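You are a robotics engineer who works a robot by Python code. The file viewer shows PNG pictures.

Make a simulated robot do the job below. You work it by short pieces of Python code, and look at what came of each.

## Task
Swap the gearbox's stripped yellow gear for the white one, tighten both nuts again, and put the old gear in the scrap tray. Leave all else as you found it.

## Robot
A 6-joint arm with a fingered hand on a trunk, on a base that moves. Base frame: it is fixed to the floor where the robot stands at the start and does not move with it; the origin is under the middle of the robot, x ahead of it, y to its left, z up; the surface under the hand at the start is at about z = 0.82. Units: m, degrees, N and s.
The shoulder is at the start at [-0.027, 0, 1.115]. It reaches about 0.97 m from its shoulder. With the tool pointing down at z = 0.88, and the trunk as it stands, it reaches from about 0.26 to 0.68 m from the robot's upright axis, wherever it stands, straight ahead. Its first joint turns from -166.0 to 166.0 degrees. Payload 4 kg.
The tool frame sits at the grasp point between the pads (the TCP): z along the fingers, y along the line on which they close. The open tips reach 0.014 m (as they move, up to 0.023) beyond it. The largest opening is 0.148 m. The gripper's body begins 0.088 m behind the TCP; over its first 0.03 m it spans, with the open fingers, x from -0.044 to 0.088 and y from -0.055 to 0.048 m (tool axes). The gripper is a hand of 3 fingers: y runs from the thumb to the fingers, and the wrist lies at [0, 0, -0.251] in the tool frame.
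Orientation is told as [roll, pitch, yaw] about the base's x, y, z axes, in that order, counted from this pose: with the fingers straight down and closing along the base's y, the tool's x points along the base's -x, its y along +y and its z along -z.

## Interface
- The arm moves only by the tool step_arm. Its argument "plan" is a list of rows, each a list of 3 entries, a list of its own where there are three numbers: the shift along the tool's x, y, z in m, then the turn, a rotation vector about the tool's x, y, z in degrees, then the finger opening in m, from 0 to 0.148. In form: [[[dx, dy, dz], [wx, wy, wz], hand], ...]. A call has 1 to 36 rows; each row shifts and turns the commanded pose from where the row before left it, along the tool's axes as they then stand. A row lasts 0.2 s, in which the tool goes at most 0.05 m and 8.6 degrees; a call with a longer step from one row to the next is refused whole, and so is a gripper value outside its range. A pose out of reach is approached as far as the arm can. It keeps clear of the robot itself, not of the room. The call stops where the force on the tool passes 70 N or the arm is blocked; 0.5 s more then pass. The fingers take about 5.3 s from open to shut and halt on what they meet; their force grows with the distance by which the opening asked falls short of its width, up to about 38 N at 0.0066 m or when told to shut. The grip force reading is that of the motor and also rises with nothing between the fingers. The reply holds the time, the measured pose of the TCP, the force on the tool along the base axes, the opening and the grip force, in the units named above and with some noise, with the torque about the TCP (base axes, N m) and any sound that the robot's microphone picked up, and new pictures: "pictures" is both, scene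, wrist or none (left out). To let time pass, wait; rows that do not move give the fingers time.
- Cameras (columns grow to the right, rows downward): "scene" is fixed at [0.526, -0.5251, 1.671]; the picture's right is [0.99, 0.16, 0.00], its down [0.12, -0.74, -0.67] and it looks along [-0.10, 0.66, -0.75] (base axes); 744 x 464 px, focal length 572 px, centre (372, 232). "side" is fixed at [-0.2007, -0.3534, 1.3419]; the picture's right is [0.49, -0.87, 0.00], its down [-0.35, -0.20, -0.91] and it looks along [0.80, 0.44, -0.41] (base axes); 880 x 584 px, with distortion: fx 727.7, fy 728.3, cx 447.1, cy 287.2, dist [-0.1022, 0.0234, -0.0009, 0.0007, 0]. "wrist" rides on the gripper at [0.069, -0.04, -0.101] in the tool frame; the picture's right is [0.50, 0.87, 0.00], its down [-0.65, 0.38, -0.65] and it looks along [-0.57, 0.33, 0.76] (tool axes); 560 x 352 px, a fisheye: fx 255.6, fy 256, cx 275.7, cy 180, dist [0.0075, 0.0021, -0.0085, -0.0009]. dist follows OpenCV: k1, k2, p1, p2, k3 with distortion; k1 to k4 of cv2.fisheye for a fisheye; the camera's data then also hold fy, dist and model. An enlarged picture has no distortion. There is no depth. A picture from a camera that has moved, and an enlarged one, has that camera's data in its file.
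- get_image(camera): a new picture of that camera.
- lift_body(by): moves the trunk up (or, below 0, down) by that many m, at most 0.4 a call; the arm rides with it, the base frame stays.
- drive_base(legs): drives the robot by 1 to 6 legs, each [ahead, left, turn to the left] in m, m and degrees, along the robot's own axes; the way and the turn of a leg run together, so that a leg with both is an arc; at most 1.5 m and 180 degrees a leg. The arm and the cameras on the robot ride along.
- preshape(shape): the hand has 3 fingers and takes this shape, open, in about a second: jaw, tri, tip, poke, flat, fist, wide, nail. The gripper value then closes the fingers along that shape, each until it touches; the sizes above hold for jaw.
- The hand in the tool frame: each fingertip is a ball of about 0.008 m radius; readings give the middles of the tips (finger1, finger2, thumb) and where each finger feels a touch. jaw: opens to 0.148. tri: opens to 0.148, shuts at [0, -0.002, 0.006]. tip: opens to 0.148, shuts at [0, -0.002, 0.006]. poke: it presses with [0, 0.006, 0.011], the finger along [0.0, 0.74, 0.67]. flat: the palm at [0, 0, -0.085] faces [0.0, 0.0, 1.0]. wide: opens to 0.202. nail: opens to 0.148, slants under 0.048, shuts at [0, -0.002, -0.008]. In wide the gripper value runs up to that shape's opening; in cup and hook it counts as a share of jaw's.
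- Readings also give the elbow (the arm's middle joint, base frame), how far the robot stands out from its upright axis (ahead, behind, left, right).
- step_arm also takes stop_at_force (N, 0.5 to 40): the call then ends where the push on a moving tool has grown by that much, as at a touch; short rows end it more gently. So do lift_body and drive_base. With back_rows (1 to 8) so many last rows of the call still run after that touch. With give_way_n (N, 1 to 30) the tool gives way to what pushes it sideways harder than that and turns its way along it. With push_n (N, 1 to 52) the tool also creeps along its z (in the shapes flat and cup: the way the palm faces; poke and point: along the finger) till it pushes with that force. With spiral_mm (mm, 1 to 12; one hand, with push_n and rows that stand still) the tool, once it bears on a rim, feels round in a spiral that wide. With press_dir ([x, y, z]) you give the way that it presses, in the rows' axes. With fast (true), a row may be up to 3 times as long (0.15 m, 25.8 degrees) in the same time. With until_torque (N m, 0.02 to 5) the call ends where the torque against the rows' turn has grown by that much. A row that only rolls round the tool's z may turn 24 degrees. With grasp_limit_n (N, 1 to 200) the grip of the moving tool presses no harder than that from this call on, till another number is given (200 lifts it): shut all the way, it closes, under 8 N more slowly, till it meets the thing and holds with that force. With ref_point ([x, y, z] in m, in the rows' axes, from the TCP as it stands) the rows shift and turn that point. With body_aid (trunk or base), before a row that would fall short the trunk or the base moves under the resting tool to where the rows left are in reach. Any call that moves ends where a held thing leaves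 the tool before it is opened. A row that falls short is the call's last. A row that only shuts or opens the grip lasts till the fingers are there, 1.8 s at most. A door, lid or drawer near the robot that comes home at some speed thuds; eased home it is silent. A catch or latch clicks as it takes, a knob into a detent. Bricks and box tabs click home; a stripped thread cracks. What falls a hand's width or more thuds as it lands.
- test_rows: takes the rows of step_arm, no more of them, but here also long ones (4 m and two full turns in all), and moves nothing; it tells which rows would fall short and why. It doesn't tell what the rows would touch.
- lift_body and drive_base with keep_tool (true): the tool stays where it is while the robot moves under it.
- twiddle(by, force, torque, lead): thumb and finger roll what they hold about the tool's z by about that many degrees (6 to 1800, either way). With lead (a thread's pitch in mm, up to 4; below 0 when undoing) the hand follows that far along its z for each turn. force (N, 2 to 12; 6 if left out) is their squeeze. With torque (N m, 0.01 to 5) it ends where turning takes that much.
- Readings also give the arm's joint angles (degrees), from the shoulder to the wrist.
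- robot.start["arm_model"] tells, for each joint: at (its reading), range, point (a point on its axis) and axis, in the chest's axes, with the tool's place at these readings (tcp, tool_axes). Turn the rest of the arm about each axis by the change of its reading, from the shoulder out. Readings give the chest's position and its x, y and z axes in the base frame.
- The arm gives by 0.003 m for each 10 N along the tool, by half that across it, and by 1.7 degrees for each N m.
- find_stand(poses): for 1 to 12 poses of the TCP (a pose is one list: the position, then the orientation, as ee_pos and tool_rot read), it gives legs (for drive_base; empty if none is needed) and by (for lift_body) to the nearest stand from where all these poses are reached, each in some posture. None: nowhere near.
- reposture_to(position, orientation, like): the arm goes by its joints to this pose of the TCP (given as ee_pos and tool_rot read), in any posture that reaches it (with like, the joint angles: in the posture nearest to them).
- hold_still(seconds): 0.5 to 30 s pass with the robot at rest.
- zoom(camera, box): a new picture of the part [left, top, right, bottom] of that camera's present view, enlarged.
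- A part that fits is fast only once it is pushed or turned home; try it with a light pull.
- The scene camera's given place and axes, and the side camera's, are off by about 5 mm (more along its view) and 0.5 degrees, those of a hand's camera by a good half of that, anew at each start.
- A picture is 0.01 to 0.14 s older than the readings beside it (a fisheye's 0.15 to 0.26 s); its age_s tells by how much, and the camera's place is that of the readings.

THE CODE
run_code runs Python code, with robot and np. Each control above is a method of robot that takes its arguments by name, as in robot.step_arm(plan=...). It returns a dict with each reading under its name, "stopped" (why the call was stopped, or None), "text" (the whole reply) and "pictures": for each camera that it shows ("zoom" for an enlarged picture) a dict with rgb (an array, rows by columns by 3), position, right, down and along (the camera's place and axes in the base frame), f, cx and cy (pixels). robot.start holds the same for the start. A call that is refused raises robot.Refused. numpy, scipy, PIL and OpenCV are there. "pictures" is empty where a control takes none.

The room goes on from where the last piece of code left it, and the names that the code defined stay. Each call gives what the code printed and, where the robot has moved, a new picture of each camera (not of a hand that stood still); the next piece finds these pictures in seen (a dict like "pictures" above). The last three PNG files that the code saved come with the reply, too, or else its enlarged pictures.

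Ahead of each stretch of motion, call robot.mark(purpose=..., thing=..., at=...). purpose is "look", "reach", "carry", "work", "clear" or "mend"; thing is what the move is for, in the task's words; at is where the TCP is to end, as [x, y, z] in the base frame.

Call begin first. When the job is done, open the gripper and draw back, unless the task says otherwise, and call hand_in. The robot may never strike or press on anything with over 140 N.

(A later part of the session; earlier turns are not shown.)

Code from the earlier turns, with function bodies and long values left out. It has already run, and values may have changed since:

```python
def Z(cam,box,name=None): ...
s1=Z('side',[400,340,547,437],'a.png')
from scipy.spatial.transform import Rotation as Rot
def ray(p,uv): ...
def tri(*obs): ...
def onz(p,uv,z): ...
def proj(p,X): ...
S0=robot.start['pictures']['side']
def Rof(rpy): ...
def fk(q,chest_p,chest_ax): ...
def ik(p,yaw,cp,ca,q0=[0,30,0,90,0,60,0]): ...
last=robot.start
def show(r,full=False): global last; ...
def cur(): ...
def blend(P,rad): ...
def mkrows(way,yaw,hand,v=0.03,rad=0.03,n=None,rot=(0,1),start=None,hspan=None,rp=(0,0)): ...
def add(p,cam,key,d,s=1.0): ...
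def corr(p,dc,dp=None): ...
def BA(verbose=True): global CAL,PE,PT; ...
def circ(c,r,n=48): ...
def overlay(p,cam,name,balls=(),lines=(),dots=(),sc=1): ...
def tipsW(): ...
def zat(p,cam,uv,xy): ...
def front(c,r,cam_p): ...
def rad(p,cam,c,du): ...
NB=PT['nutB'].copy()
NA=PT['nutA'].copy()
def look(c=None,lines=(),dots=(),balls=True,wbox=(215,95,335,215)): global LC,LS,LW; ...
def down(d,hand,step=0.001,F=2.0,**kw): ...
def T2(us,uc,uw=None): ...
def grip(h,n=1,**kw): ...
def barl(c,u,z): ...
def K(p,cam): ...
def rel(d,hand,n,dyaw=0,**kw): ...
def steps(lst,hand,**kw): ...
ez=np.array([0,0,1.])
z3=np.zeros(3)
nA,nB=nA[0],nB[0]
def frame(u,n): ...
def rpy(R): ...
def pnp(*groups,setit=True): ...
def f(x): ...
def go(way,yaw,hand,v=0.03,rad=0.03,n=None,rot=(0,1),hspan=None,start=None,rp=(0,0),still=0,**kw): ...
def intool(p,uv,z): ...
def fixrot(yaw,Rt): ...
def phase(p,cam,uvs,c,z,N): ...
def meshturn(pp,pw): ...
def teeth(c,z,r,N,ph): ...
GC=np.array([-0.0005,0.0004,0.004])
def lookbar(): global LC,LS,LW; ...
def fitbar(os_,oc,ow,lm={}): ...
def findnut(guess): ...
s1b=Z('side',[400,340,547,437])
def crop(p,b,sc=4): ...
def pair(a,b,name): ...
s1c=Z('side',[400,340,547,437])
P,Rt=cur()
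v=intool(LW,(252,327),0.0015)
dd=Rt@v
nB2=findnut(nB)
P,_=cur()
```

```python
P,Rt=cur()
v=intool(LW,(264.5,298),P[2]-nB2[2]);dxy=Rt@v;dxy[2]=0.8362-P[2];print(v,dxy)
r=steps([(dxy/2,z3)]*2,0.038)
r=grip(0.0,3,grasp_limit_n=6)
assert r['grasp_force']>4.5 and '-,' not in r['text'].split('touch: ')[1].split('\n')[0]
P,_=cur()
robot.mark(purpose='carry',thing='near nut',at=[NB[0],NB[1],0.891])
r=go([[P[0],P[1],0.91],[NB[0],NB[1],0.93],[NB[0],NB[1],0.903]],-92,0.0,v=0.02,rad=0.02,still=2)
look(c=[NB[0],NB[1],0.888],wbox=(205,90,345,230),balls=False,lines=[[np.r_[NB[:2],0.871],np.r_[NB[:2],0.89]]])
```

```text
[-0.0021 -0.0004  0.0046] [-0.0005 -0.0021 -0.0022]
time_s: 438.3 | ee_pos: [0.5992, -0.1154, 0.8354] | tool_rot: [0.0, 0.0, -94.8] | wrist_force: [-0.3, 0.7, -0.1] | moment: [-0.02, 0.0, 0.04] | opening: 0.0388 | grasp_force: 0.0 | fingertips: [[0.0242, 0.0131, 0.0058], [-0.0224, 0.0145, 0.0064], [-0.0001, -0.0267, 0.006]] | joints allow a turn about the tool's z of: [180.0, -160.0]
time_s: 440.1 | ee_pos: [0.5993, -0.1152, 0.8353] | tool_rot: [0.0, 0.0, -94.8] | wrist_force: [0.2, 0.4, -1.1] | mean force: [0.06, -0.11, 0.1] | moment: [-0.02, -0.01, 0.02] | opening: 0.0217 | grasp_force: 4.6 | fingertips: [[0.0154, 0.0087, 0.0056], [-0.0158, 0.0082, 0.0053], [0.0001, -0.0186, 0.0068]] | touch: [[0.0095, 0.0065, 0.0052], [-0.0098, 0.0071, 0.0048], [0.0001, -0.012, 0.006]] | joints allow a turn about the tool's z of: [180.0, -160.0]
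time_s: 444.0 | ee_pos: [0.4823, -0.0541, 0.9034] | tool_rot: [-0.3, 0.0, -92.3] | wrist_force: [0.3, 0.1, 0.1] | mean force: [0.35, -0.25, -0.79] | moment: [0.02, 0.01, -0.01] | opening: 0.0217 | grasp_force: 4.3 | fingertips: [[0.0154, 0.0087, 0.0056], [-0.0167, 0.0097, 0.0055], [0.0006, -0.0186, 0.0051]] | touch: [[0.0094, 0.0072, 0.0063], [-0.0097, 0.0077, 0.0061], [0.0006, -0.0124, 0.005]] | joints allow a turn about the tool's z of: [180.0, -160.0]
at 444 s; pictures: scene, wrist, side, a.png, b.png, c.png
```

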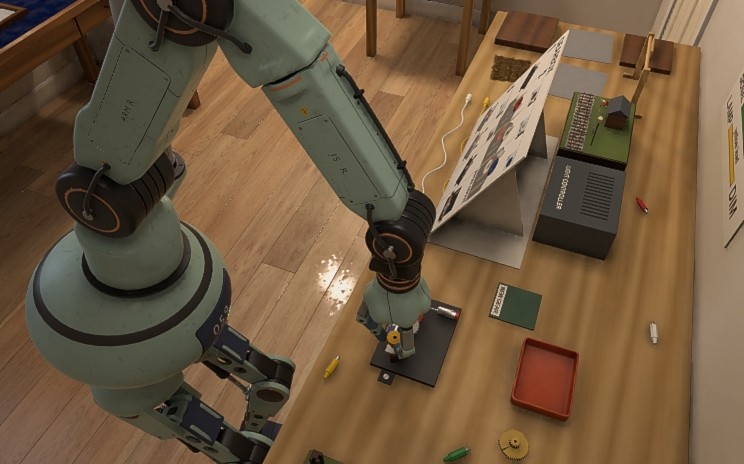

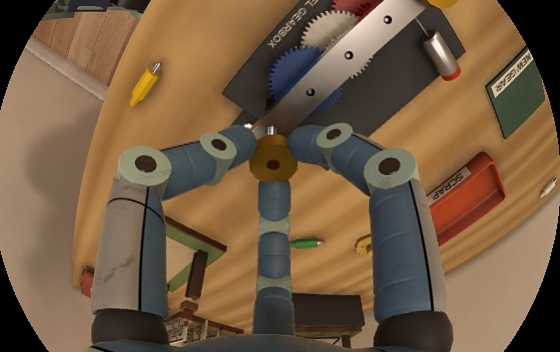

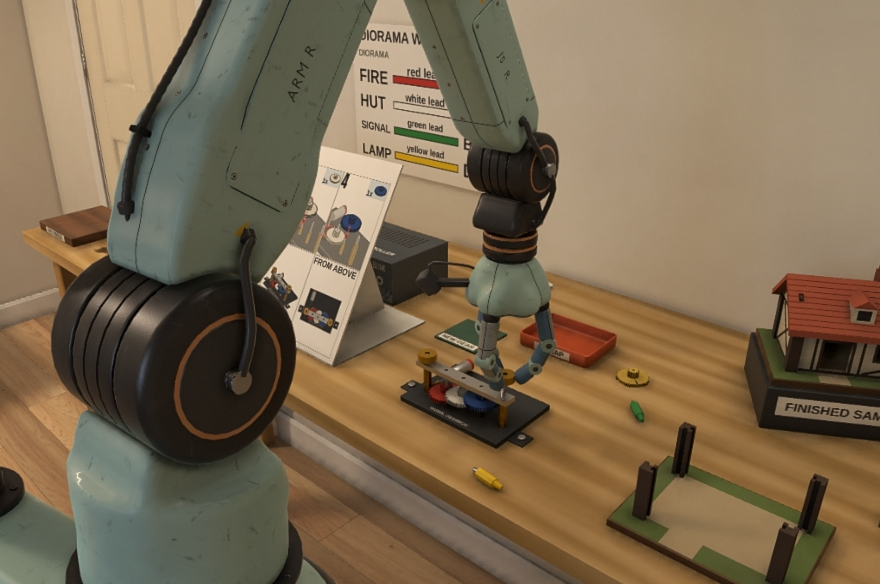

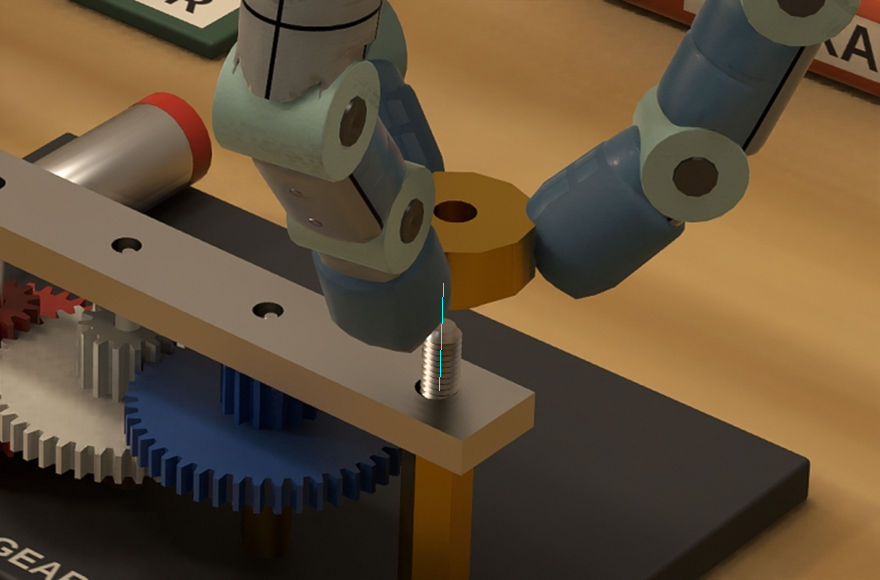

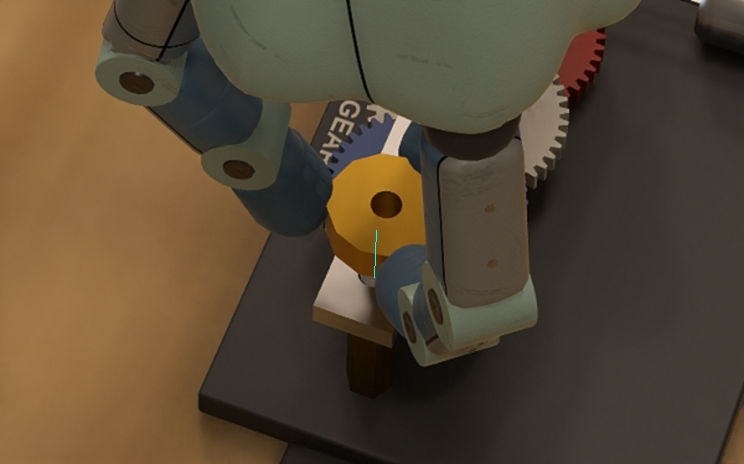

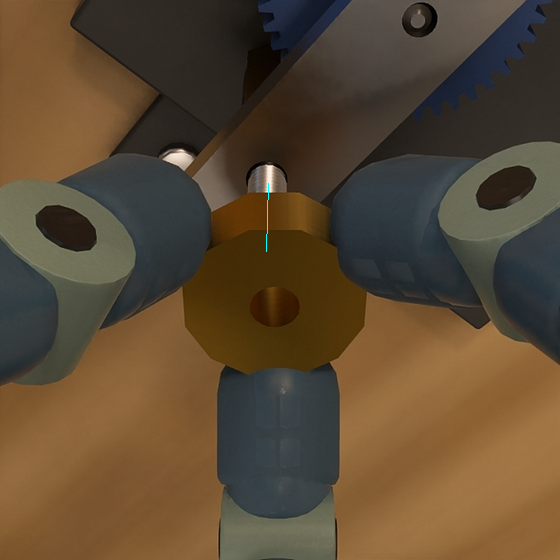

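```python
h=T2((455,211),(386.5,204.5));print(h,h[0]-NB);h=h[0]
dd=np.r_[(NB-h)[:2],0]
r=steps([(dd/2-0.002*ez,z3)]*2+[(-0.001*ez,z3)]*14,0.0,stop_at_force=3.0)
look(c=[NB[0],NB[1],0.888],wbox=(205,90,345,230),balls=False,lines=[[np.r_[NB[:2],0.871],np.r_[NB[:2],0.88]]])
```

```text
(array([ 0.4831, -0.0554,  0.9017]), [0.01, 0.01]) [ 0.0019 -0.0007  0.0169]
time_s: 447.6 | ee_pos: [0.48, -0.0551, 0.889] | tool_rot: [-0.3, 0.0, -92.2] | wrist_force: [-0.3, 1.0, 1.9] | moment: [0.0, 0.0, 0.05] | opening: 0.02 | grasp_force: 5.9 | fingertips: [[0.0138, 0.0086, 0.0064], [-0.0167, 0.0097, 0.0055], [0.0001, -0.018, 0.0058]] | touch: [[0.0092, 0.0057, 0.0065], [-0.01, 0.0069, 0.0049], [-0.002, -0.0122, 0.0062]] | joints allow a turn about the tool's z of: [180.0, -160.0] | stopped in row 15: the force on the tool changed by as much as was asked; the commanded pose now lies on the row's line, as far along as the tool got
at 448 s; pictures: scene, wrist, side, a.png, b.png, c.png
```

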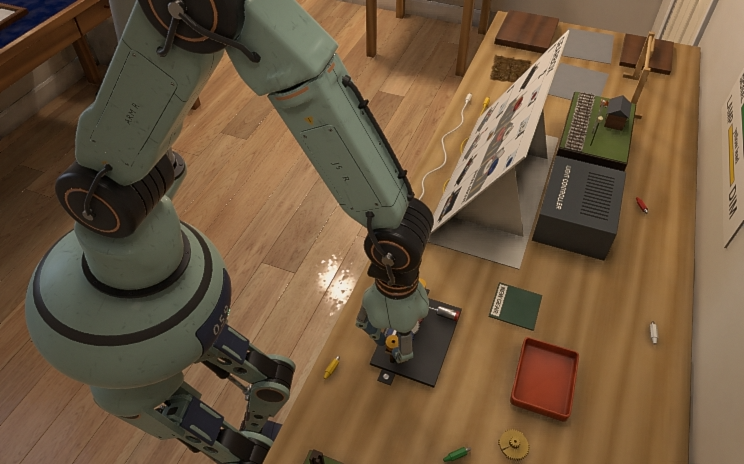

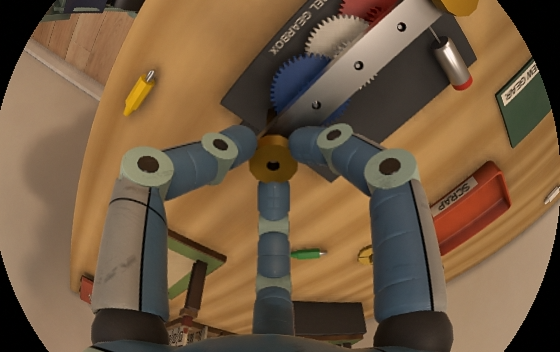

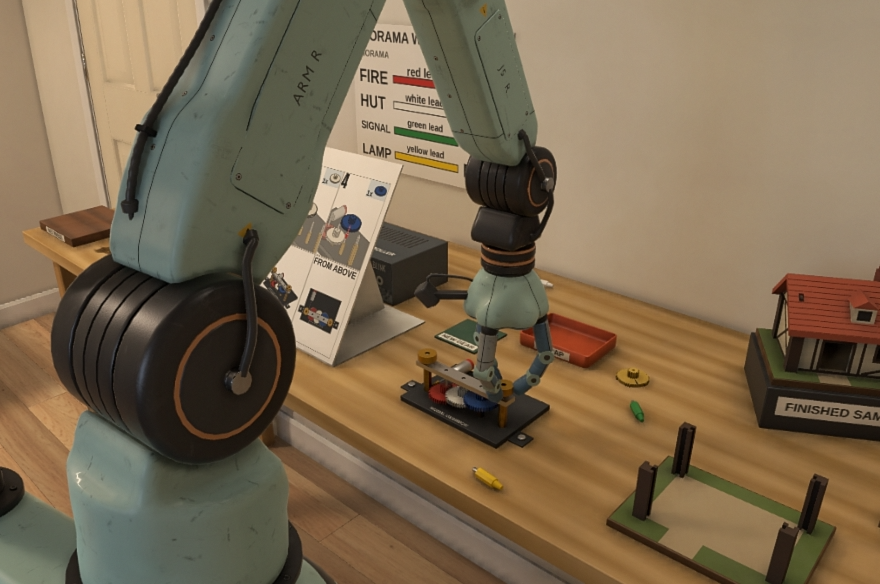

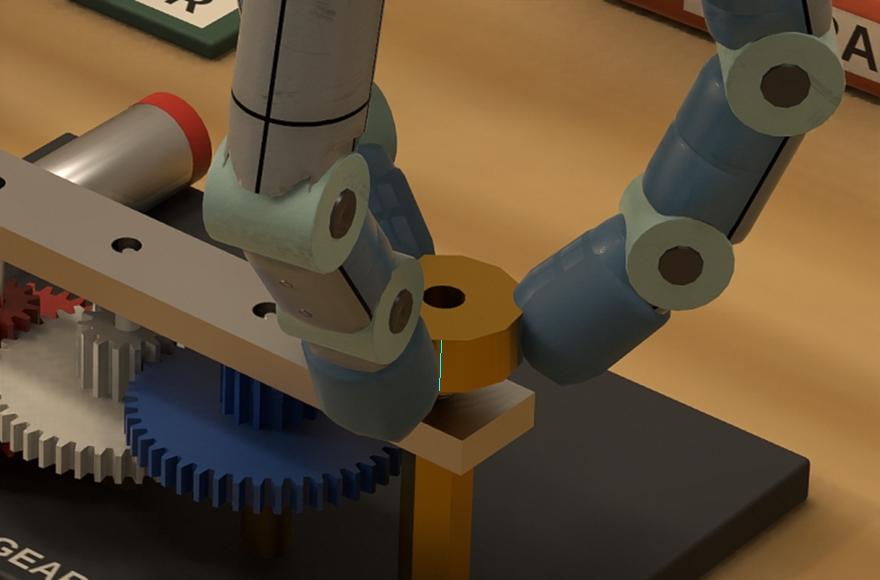

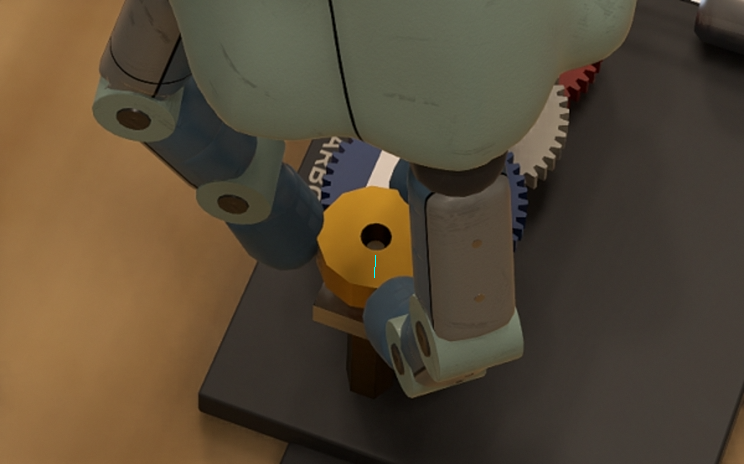

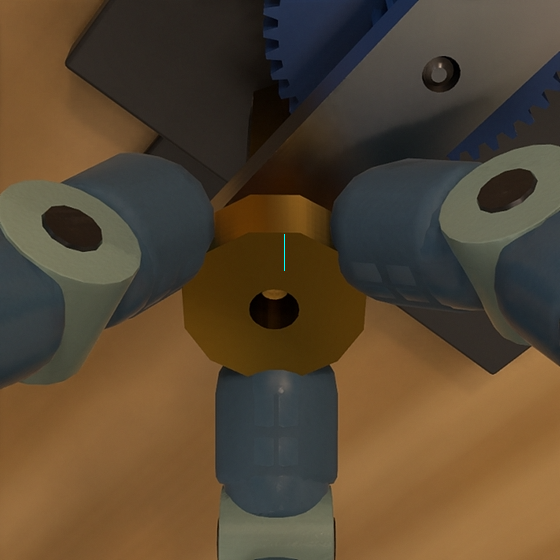

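```python
h=T2((444,297),(376.5,236));print(h,h[0]-NB)
robot.mark(purpose='work',thing='near nut',at=[NB[0],NB[1],0.888])
r=show(robot.twiddle(by=1008,force=8,torque=0.2,lead=0.3))
look(c=[NB[0],NB[1],0.882],wbox=(205,90,345,230),balls=False,dots=[NB])
```

```text
(array([ 0.4812, -0.0549,  0.8877]), [0.13, 0.13]) [ 0.     -0.0001  0.0029]
time_s: 498.1 | ee_pos: [0.4792, -0.0562, 0.8865] | tool_rot: [-0.3, -1.3, 132.7] | wrist_force: [-0.7, 0.3, 0.5] | mean force: [-0.19, -0.83, -0.73] | moment: [0.02, 0.02, 0.06] | opening: 0.0306 | grasp_force: 0.2 | fingertips: [[0.0188, 0.0118, 0.0063], [-0.0193, 0.0118, 0.0052], [0.0, -0.0229, 0.0063]] | fingers rolled: 1008.0 | strokes: 7
at 498 s; pictures: scene, wrist, side, a.png, b.png, c.png
```

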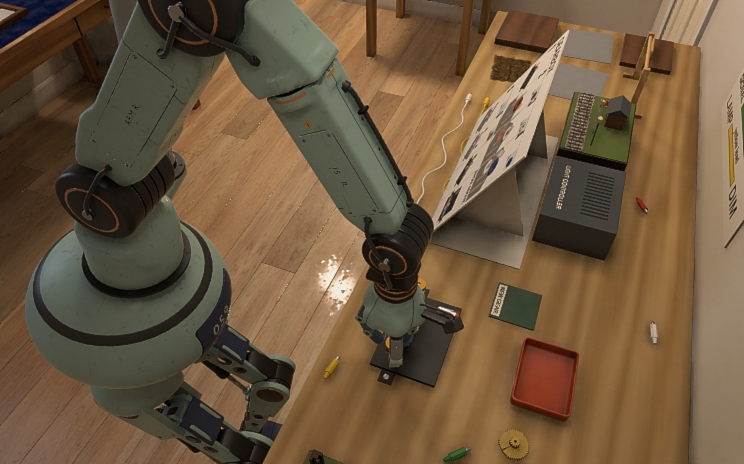

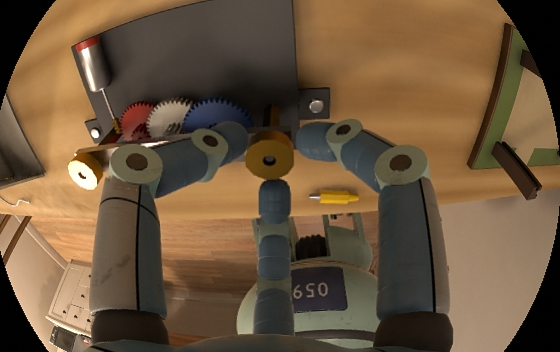

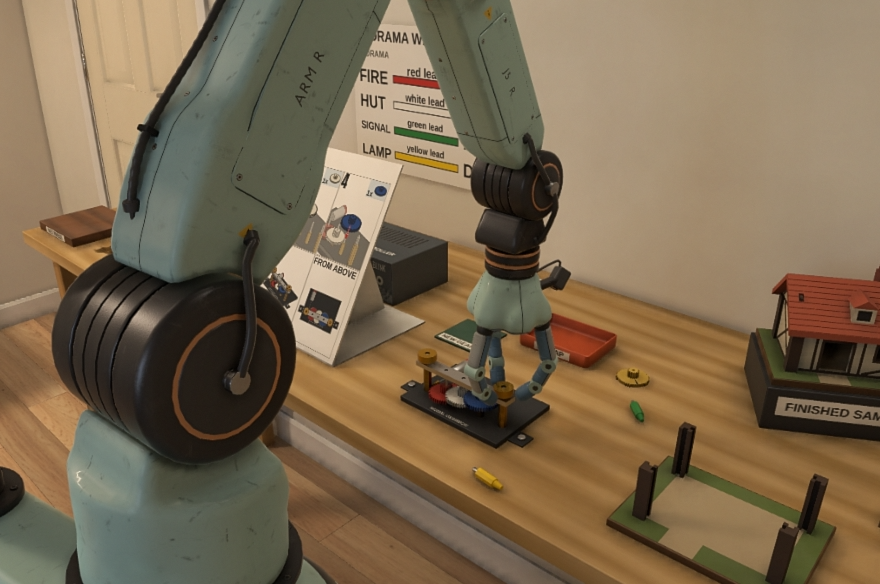

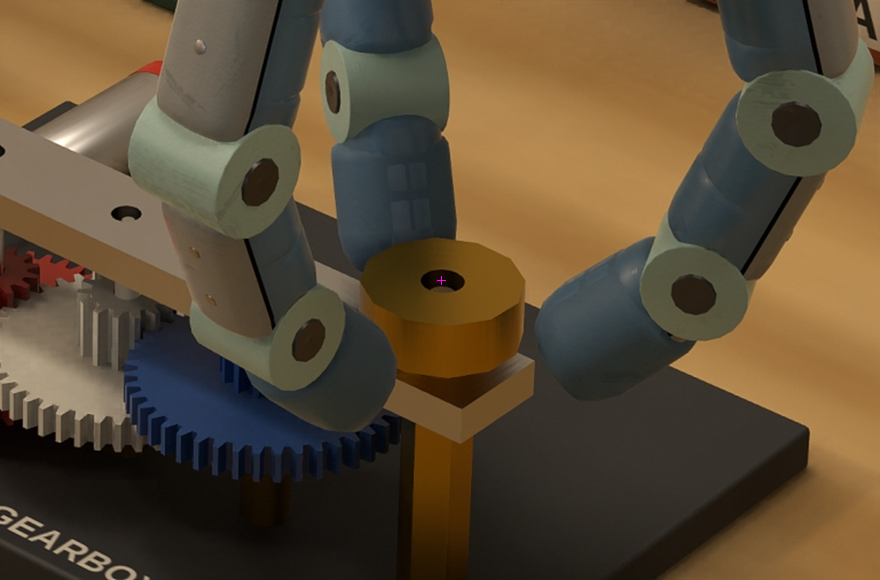

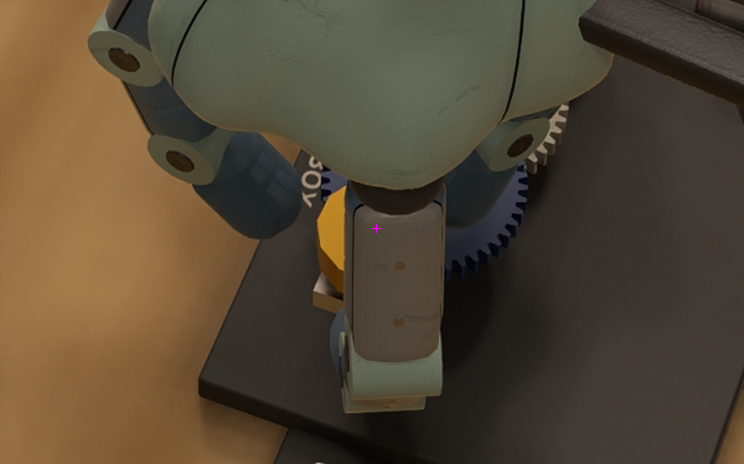

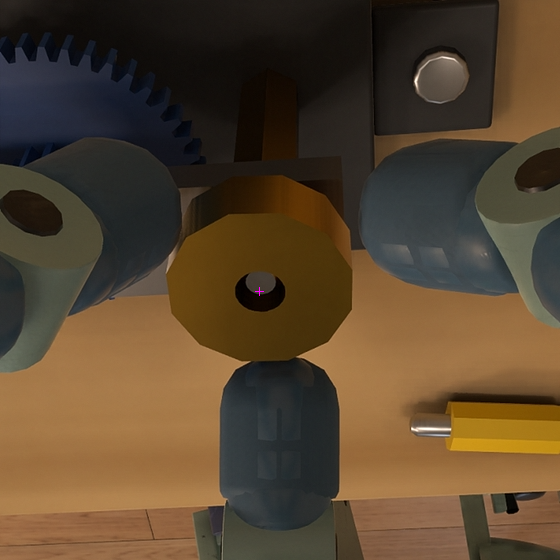

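```python
s1d=Z('side',[400,340,547,437])
P,Rt=cur();v=intool(LW,(260.5,291.5),P[2]-NB[2]);dd=Rt@v;dd[2]=0.8878-P[2];print(v,dd,NB-P)
w=fixrot(132.7,Rt)
r=steps([(dd/2,w/2+5*ez)]*2+[(z3,8*ez)],0.038) if False else None
_,R=cur();rows=[]
for k in range(2):
    ww=w/2;rows.append([(R.T@(dd/2)).tolist(),(R.T@ww+[0,0,-5]).tolist(),0.038]);R=R@Rot.from_rotvec(np.radians(rows[-1][1])).as_matrix()
rows+=[[[0,0,0],[0,0,-a],0.038] for a in (14,20,22,22,22,16,9)]+[[[0,0,0],[0,0,0],0.038]]
r=show(robot.step_arm(plan=rows))
look(c=[NB[0],NB[1],0.882],wbox=(205,90,345,230),balls=False,dots=[NB])
```

```text
[ 0.0005 -0.0023  0.0017] [0.002  0.0013 0.0013] [ 0.002   0.0014 -0.0017]
time_s: 500.4 | ee_pos: [0.4812, -0.0549, 0.8877] | tool_rot: [0.1, 0.0, -92.2] | wrist_force: [0.0, -0.8, -0.5] | moment: [-0.02, -0.04, -0.02] | opening: 0.0389 | grasp_force: 0.2 | fingertips: [[0.0226, 0.0132, 0.0058], [-0.0229, 0.0139, 0.0066], [0.0001, -0.0277, 0.0055]] | joints allow a turn about the tool's z of: [180.0, -160.0]
at 500 s; pictures: scene, wrist, side, a.png, b.png, c.png
```

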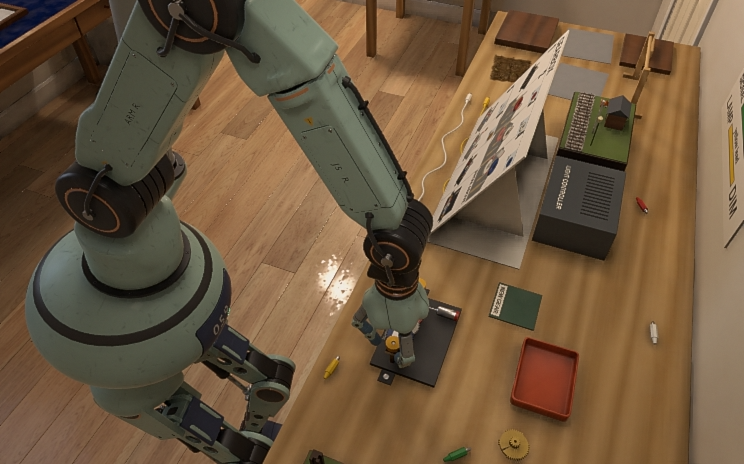

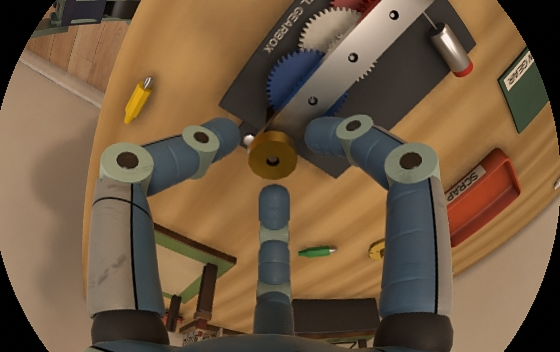

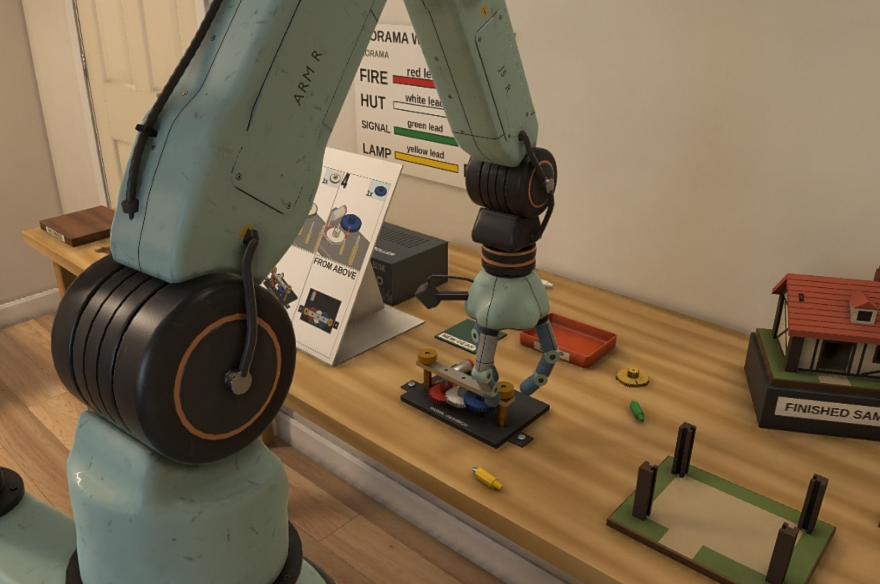

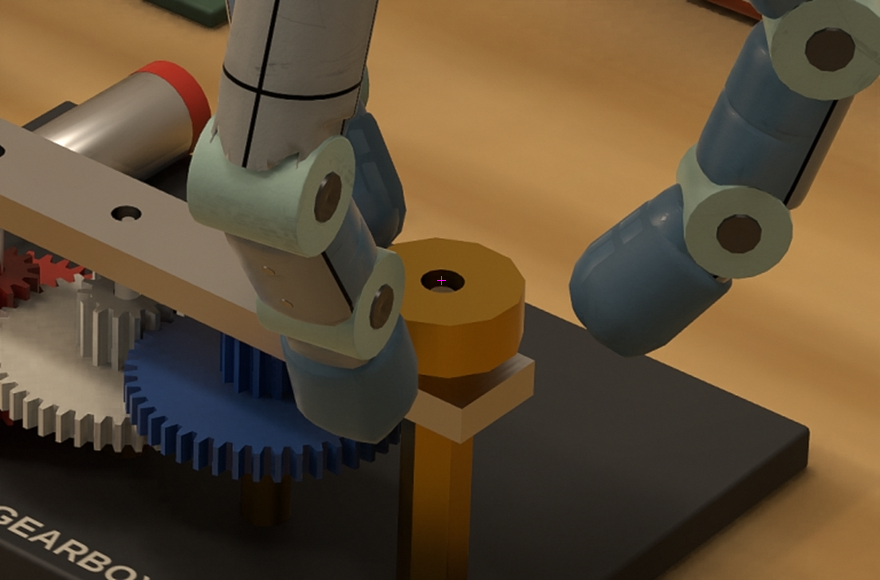

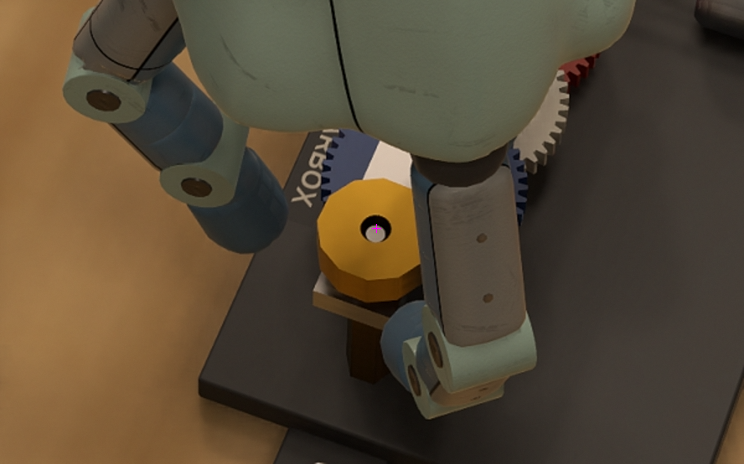

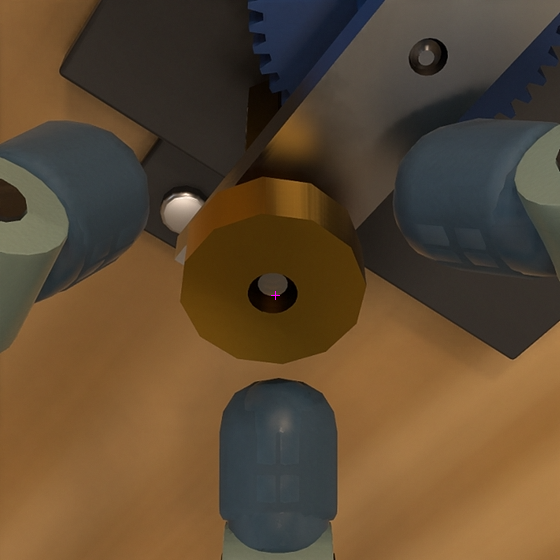

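```python
r=grip(0.0,2,grasp_limit_n=20)
r=show(robot.step_arm(plan=[[[0,0,0],[0,0,4.5],0.0]]*35,until_torque=0.2))
look(c=[NB[0],NB[1],0.882],wbox=(205,90,345,230),balls=False,dots=[NB])
```

```text
time_s: 501.9 | ee_pos: [0.4805, -0.0548, 0.8876] | tool_rot: [0.1, -0.1, -92.5] | wrist_force: [-0.5, -0.5, 0.4] | mean force: [-0.22, 0.09, 0.1] | moment: [0.01, 0.01, -0.01] | opening: 0.0212 | grasp_force: 20.1 | fingertips: [[0.0141, 0.0093, 0.0049], [-0.0156, 0.0081, 0.0047], [-0.0005, -0.017, 0.0055]] | touch: [[0.0105, 0.0061, 0.0049], [-0.0096, 0.0066, 0.0052], [0.0013, -0.0117, 0.0056]] | joints allow a turn about the tool's z of: [180.0, -160.0]
time_s: 510.8 | ee_pos: [0.4807, -0.0533, 0.8868] | tool_rot: [-0.1, 0.3, 110.6] | wrist_force: [-0.7, 2.3, 0.3] | moment: [0.01, 0.03, 0.22] | opening: 0.0213 | grasp_force: 20.2 | fingertips: [[0.015, 0.0081, 0.0052], [-0.0134, 0.0092, 0.0047], [-0.0005, -0.017, 0.0055]] | touch: [[0.0112, 0.0062, 0.0049], [-0.0095, 0.0073, 0.0041], [0.0003, -0.0118, 0.0052]] | joints allow a turn about the tool's z of: [20.0, -320.0] | stopped in row 35: the torque grew by the amount asked; the commanded pose is now the measured one
at 511 s; pictures: scene, wrist, side, a.png, b.png, c.png
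```

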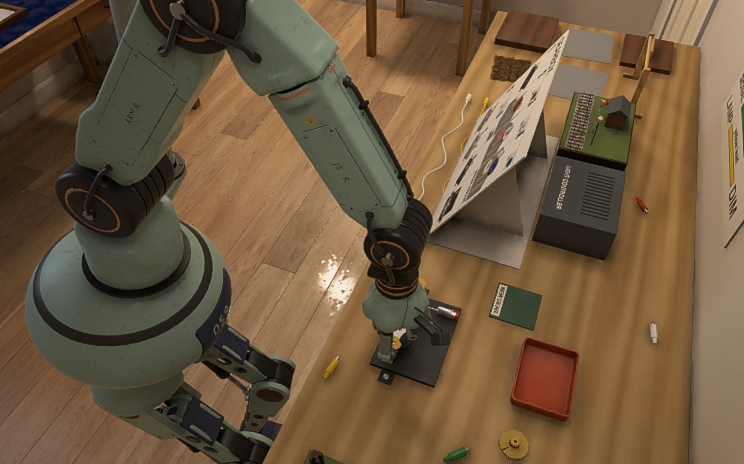

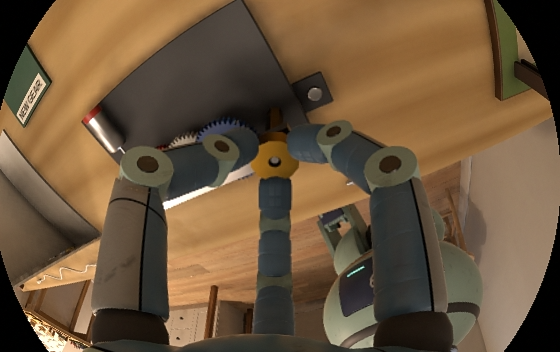

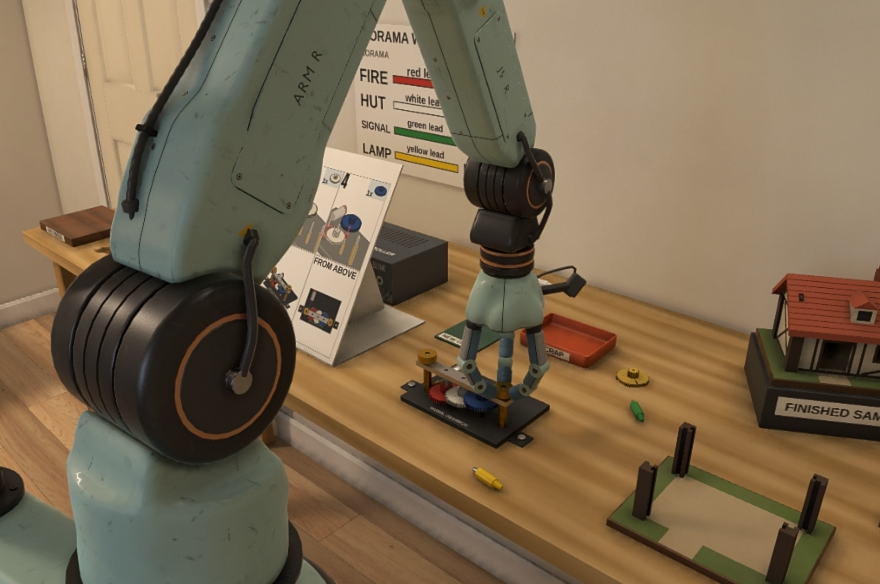

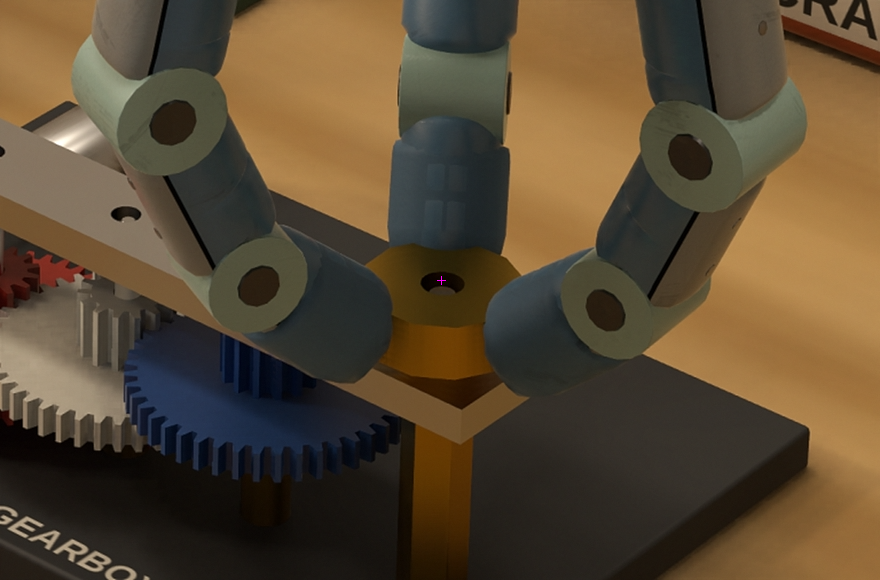

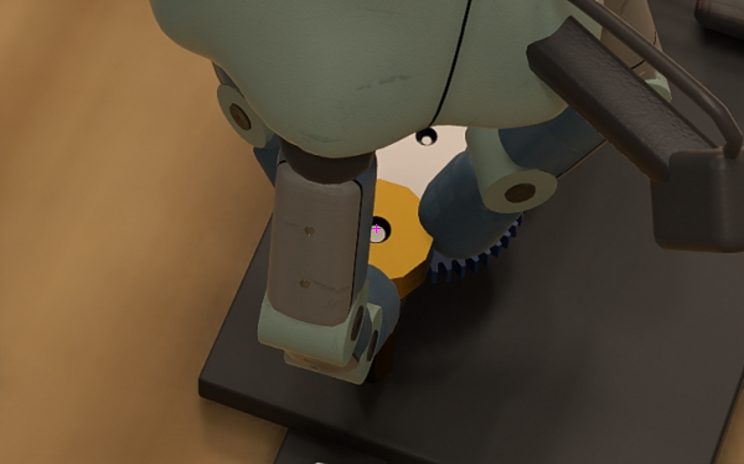

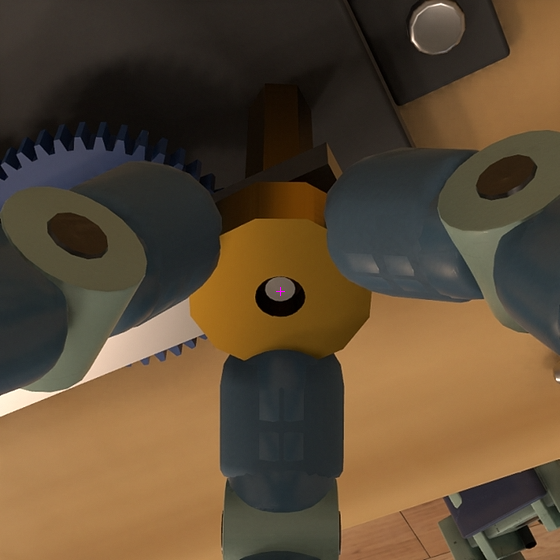

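```python
r=show(robot.hold_still(seconds=0.6))
s1e=Z('side',[400,340,547,437])
def holev(p,c):
    im=p['rgb'].astype(float)[...,0];x0,y0=int(c[0]),int(c[1]);sub=im[y0-14:y0+2,x0-5:x0+6].mean(1);hi,lo=sub[:3].mean(),sub[-6:].min();t=(hi+lo)/2
    i=np.argmax(sub<t);return round(y0-14+i-1+(sub[i-1]-t)/(sub[i-1]-sub[i]),2)
print('A',[holev(p,(164,76)) for p in (s1,s1b,s1c,s1e)],'B',[holev(p,(617,276)) for p in (s1,s1d,s1e)])
pair(crop(s1,(540,235,700,405)),crop(s1e,(540,235,700,405)),'a.png')
```

```text
time_s: 511.4 | ee_pos: [0.4807, -0.0533, 0.8867] | tool_rot: [0.0, 0.3, 110.6] | wrist_force: [0.2, 1.5, 0.3] | mean force: [-0.96, 1.38, 0.26] | moment: [-0.02, 0.01, 0.22] | opening: 0.0217 | grasp_force: 20.1 | fingertips: [[0.015, 0.0081, 0.0052], [-0.0134, 0.0092, 0.0047], [-0.0005, -0.017, 0.0055]] | touch: [[0.011, 0.0058, 0.0049], [-0.0087, 0.0069, 0.0048], [0.0012, -0.0119, 0.0056]]
A [np.float64(69.54), np.float64(69.44), np.float64(70.17), np.float64(70.25)] B [np.float64(268.67), np.float64(267.74), np.float64(269.51)]
at 511 s; pictures: scene, wrist, side, a.png
```

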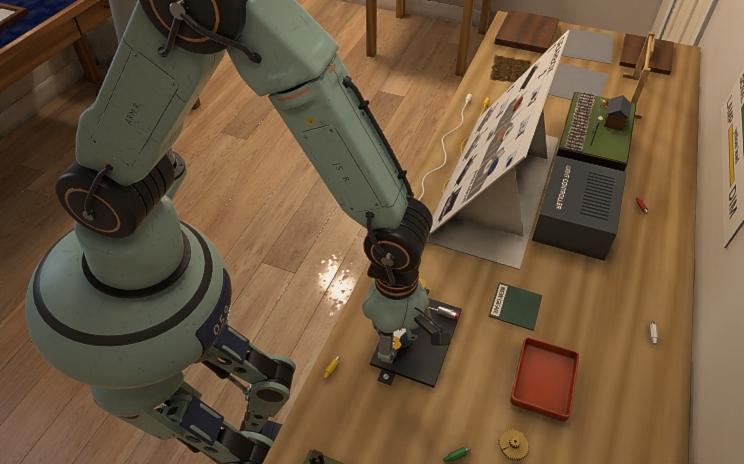

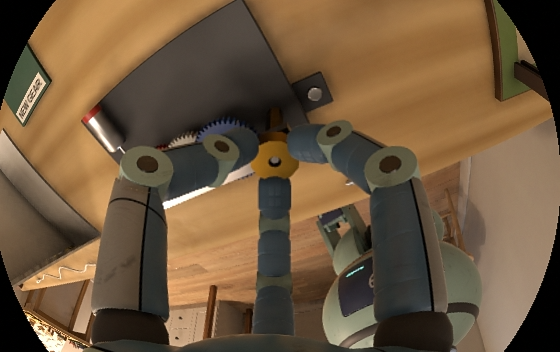

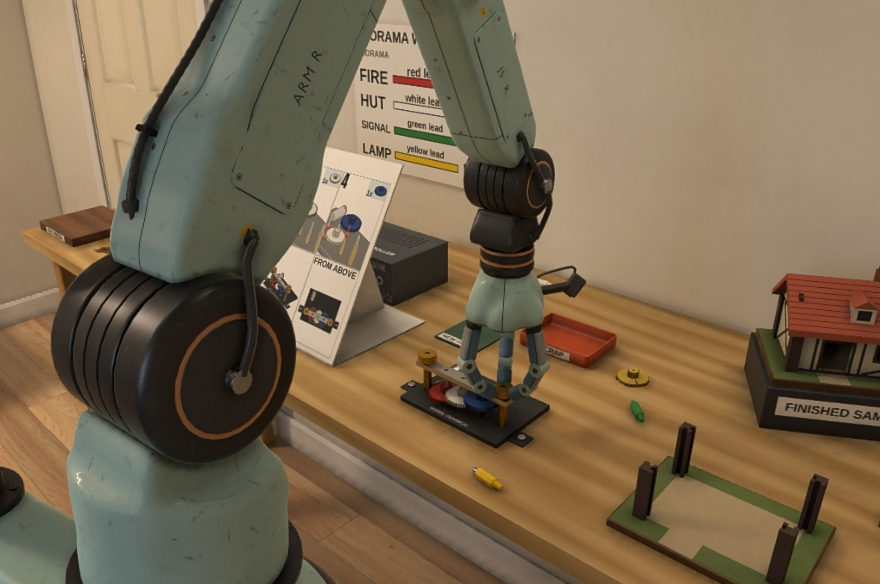

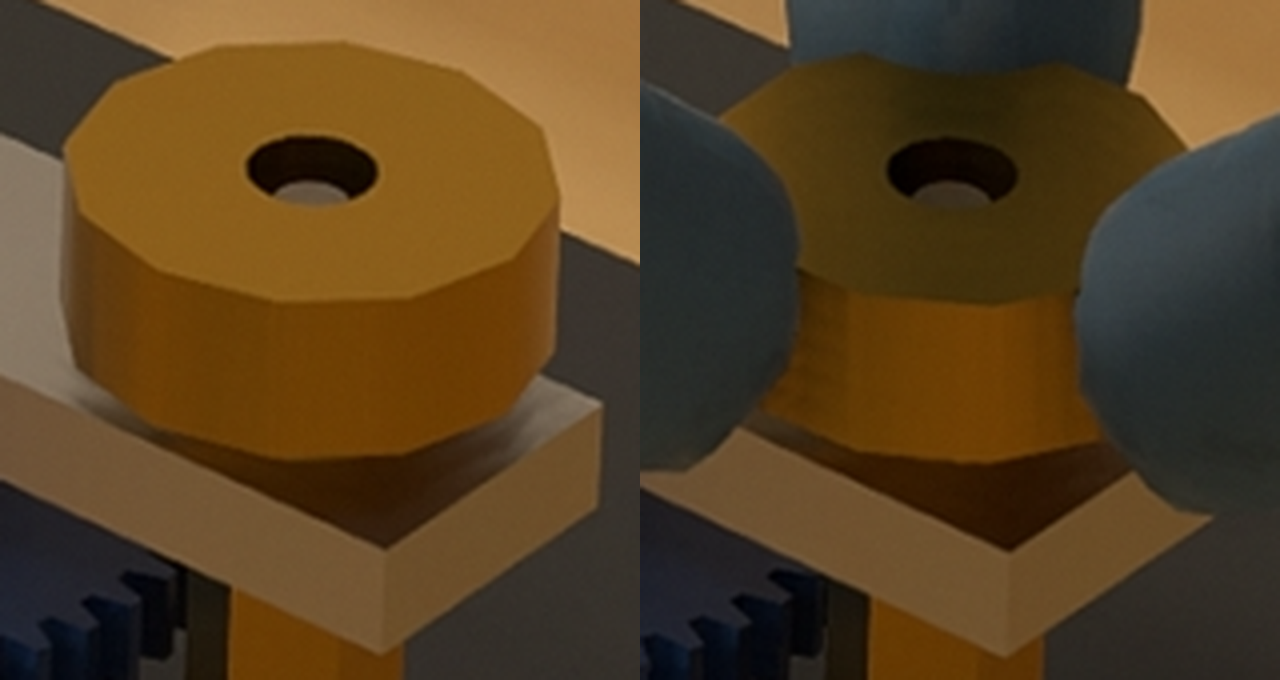

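```python
P,_=cur()
robot.mark(purpose='clear',thing='near nut',at=P.tolist())
r=grip(0.036,1,grasp_limit_n=6)
YG=findnut(np.array([0.679,-0.1625,0.836]));print(YG,onz(K(S0,'side'),(633,370),0.836))
sy=Z('side',[595,350,675,403],'d.png')
assert np.linalg.norm(YG[:2]-[0.679,-0.1625])<0.005
robot.mark(purpose='reach',thing='old yellow gear',at=[YG[0],YG[1],0.840])
r=go([[P[0],P[1],0.925],[YG[0],YG[1],0.905],[YG[0],YG[1],0.855]],137.5,0.024,v=0.025,rad=0.025,rot=(0.15,0.85),hspan=(0.2,0.036),still=1)
look(wbox=(205,90,345,230),dots=[YG],balls=False)
```

```text
time_s: 512.7 | ee_pos: [0.4807, -0.0535, 0.887] | tool_rot: [-0.2, 0.3, 110.3] | wrist_force: [0.1, 0.0, -0.1] | mean force: [-0.45, 0.55, -0.17] | moment: [0.04, -0.02, -0.04] | opening: 0.0356 | grasp_force: 0.0 | fingertips: [[0.0231, 0.0127, 0.0064], [-0.0232, 0.0129, 0.005], [-0.0001, -0.0256, 0.0058]] | joints allow a turn about the tool's z of: [20.0, -320.0]
dark px 454 median [171. 130.  60.]
[ 0.6791 -0.1642  0.836 ] [ 0.6773 -0.1614  0.836 ]
time_s: 516.5 | ee_pos: [0.6803, -0.1624, 0.8547] | tool_rot: [-0.2, -0.2, 137.6] | wrist_force: [0.3, 0.2, -0.1] | moment: [-0.02, 0.01, -0.01] | opening: 0.0248 | grasp_force: 0.0 | fingertips: [[0.0174, 0.0103, 0.0068], [-0.0171, 0.0104, 0.0061], [-0.0004, -0.0205, 0.005]] | joints allow a turn about the tool's z of: [50.0, -280.0]
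at 517 s; pictures: scene, wrist, side, a.png, b.png, c.png
```

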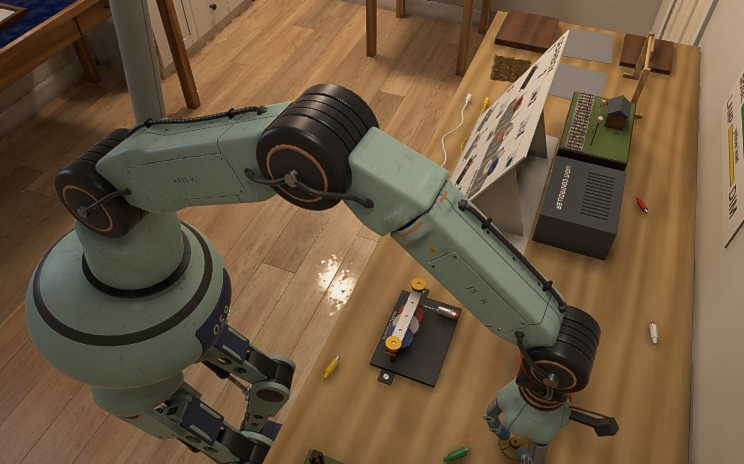

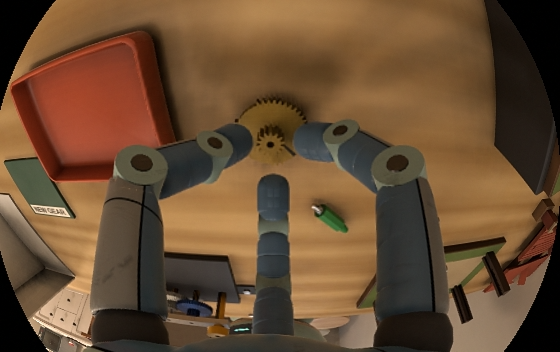

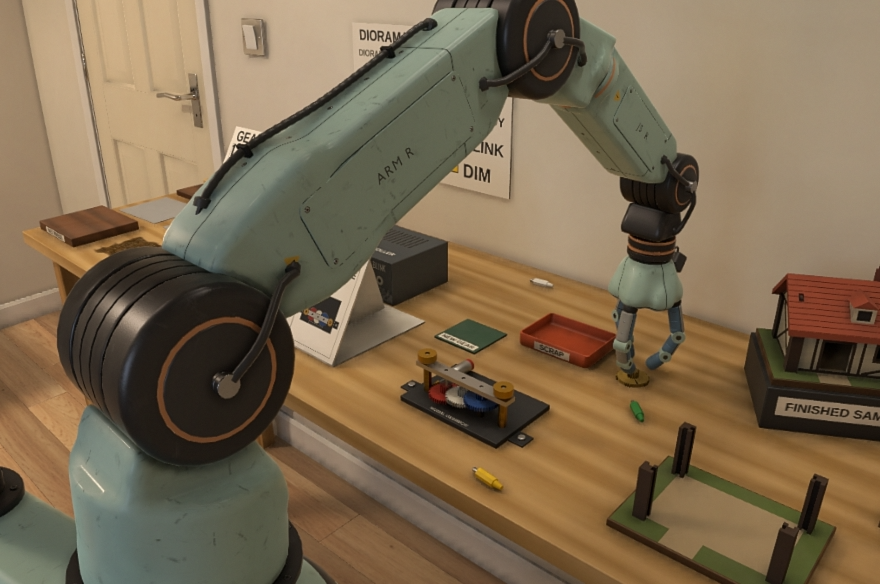

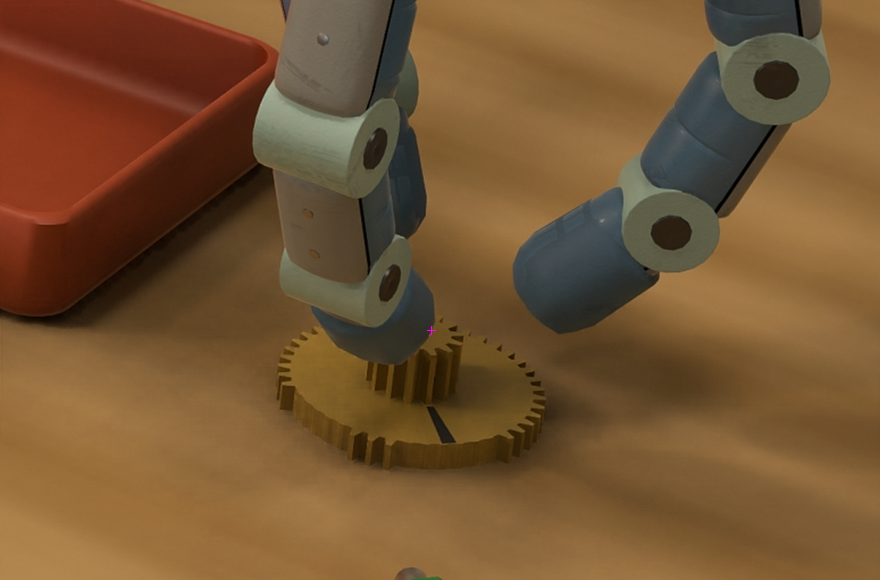

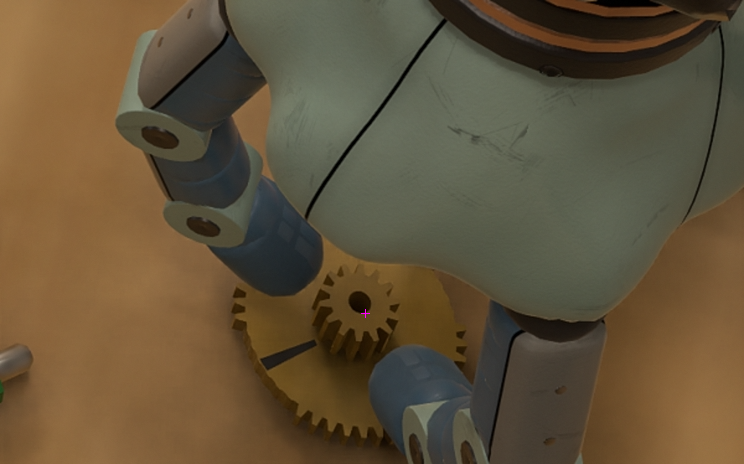

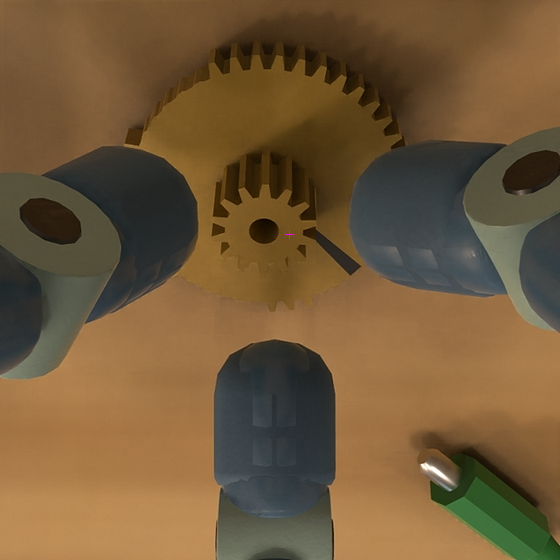

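```python
P,Rt=cur()
v=intool(LW,(264,231.5),P[2]-0.836);dxy=Rt@(v-GC);dxy[2]=0;print(v,dxy)
r=steps([(dxy/2-0.004*ez,z3),(dxy/2-0.003*ez,z3),(-0.003*ez,z3),(-0.002*ez,z3)]+[(-0.0008*ez,z3)]*9,0.024,stop_at_force=2.0)
if r['ee_pos'][2]<0.8425: r=grip(0.0,3,grasp_limit_n=6)
look(wbox=(205,90,345,230),balls=False)
```

```text
[-0.001  -0.0013  0.0187] [0.0008 0.0017 0.    ]
time_s: 518.8 | ee_pos: [0.6803, -0.1627, 0.8405] | tool_rot: [-0.2, -0.2, 137.6] | wrist_force: [0.5, -0.8, -0.2] | moment: [-0.01, 0.01, -0.02] | opening: 0.0248 | grasp_force: 0.0 | fingertips: [[0.0174, 0.0103, 0.0068], [-0.0171, 0.0104, 0.0061], [-0.0004, -0.0205, 0.005]] | joints allow a turn about the tool's z of: [50.0, -280.0] | stopped in row 9: the force on the tool changed by as much as was asked; the commanded pose now lies on the row's line, as far along as the tool got
time_s: 520.4 | ee_pos: [0.6804, -0.1627, 0.8404] | tool_rot: [-0.2, -0.2, 137.6] | wrist_force: [-0.1, 0.2, 0.8] | mean force: [0.18, 0.2, 0.68] | moment: [-0.01, -0.02, 0.01] | opening: 0.0086 | grasp_force: 6.1 | fingertips: [[0.0111, 0.006, 0.0066], [-0.0097, 0.0058, 0.0055], [0.0008, -0.0129, 0.006]] | touch: [[0.0061, 0.0028, 0.0065], [-0.0039, 0.0024, 0.0064], [0.0004, -0.007, 0.0061]] | joints allow a turn about the tool's z of: [50.0, -280.0]
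at 520 s; pictures: scene, wrist, side, a.png, b.png, c.png
```

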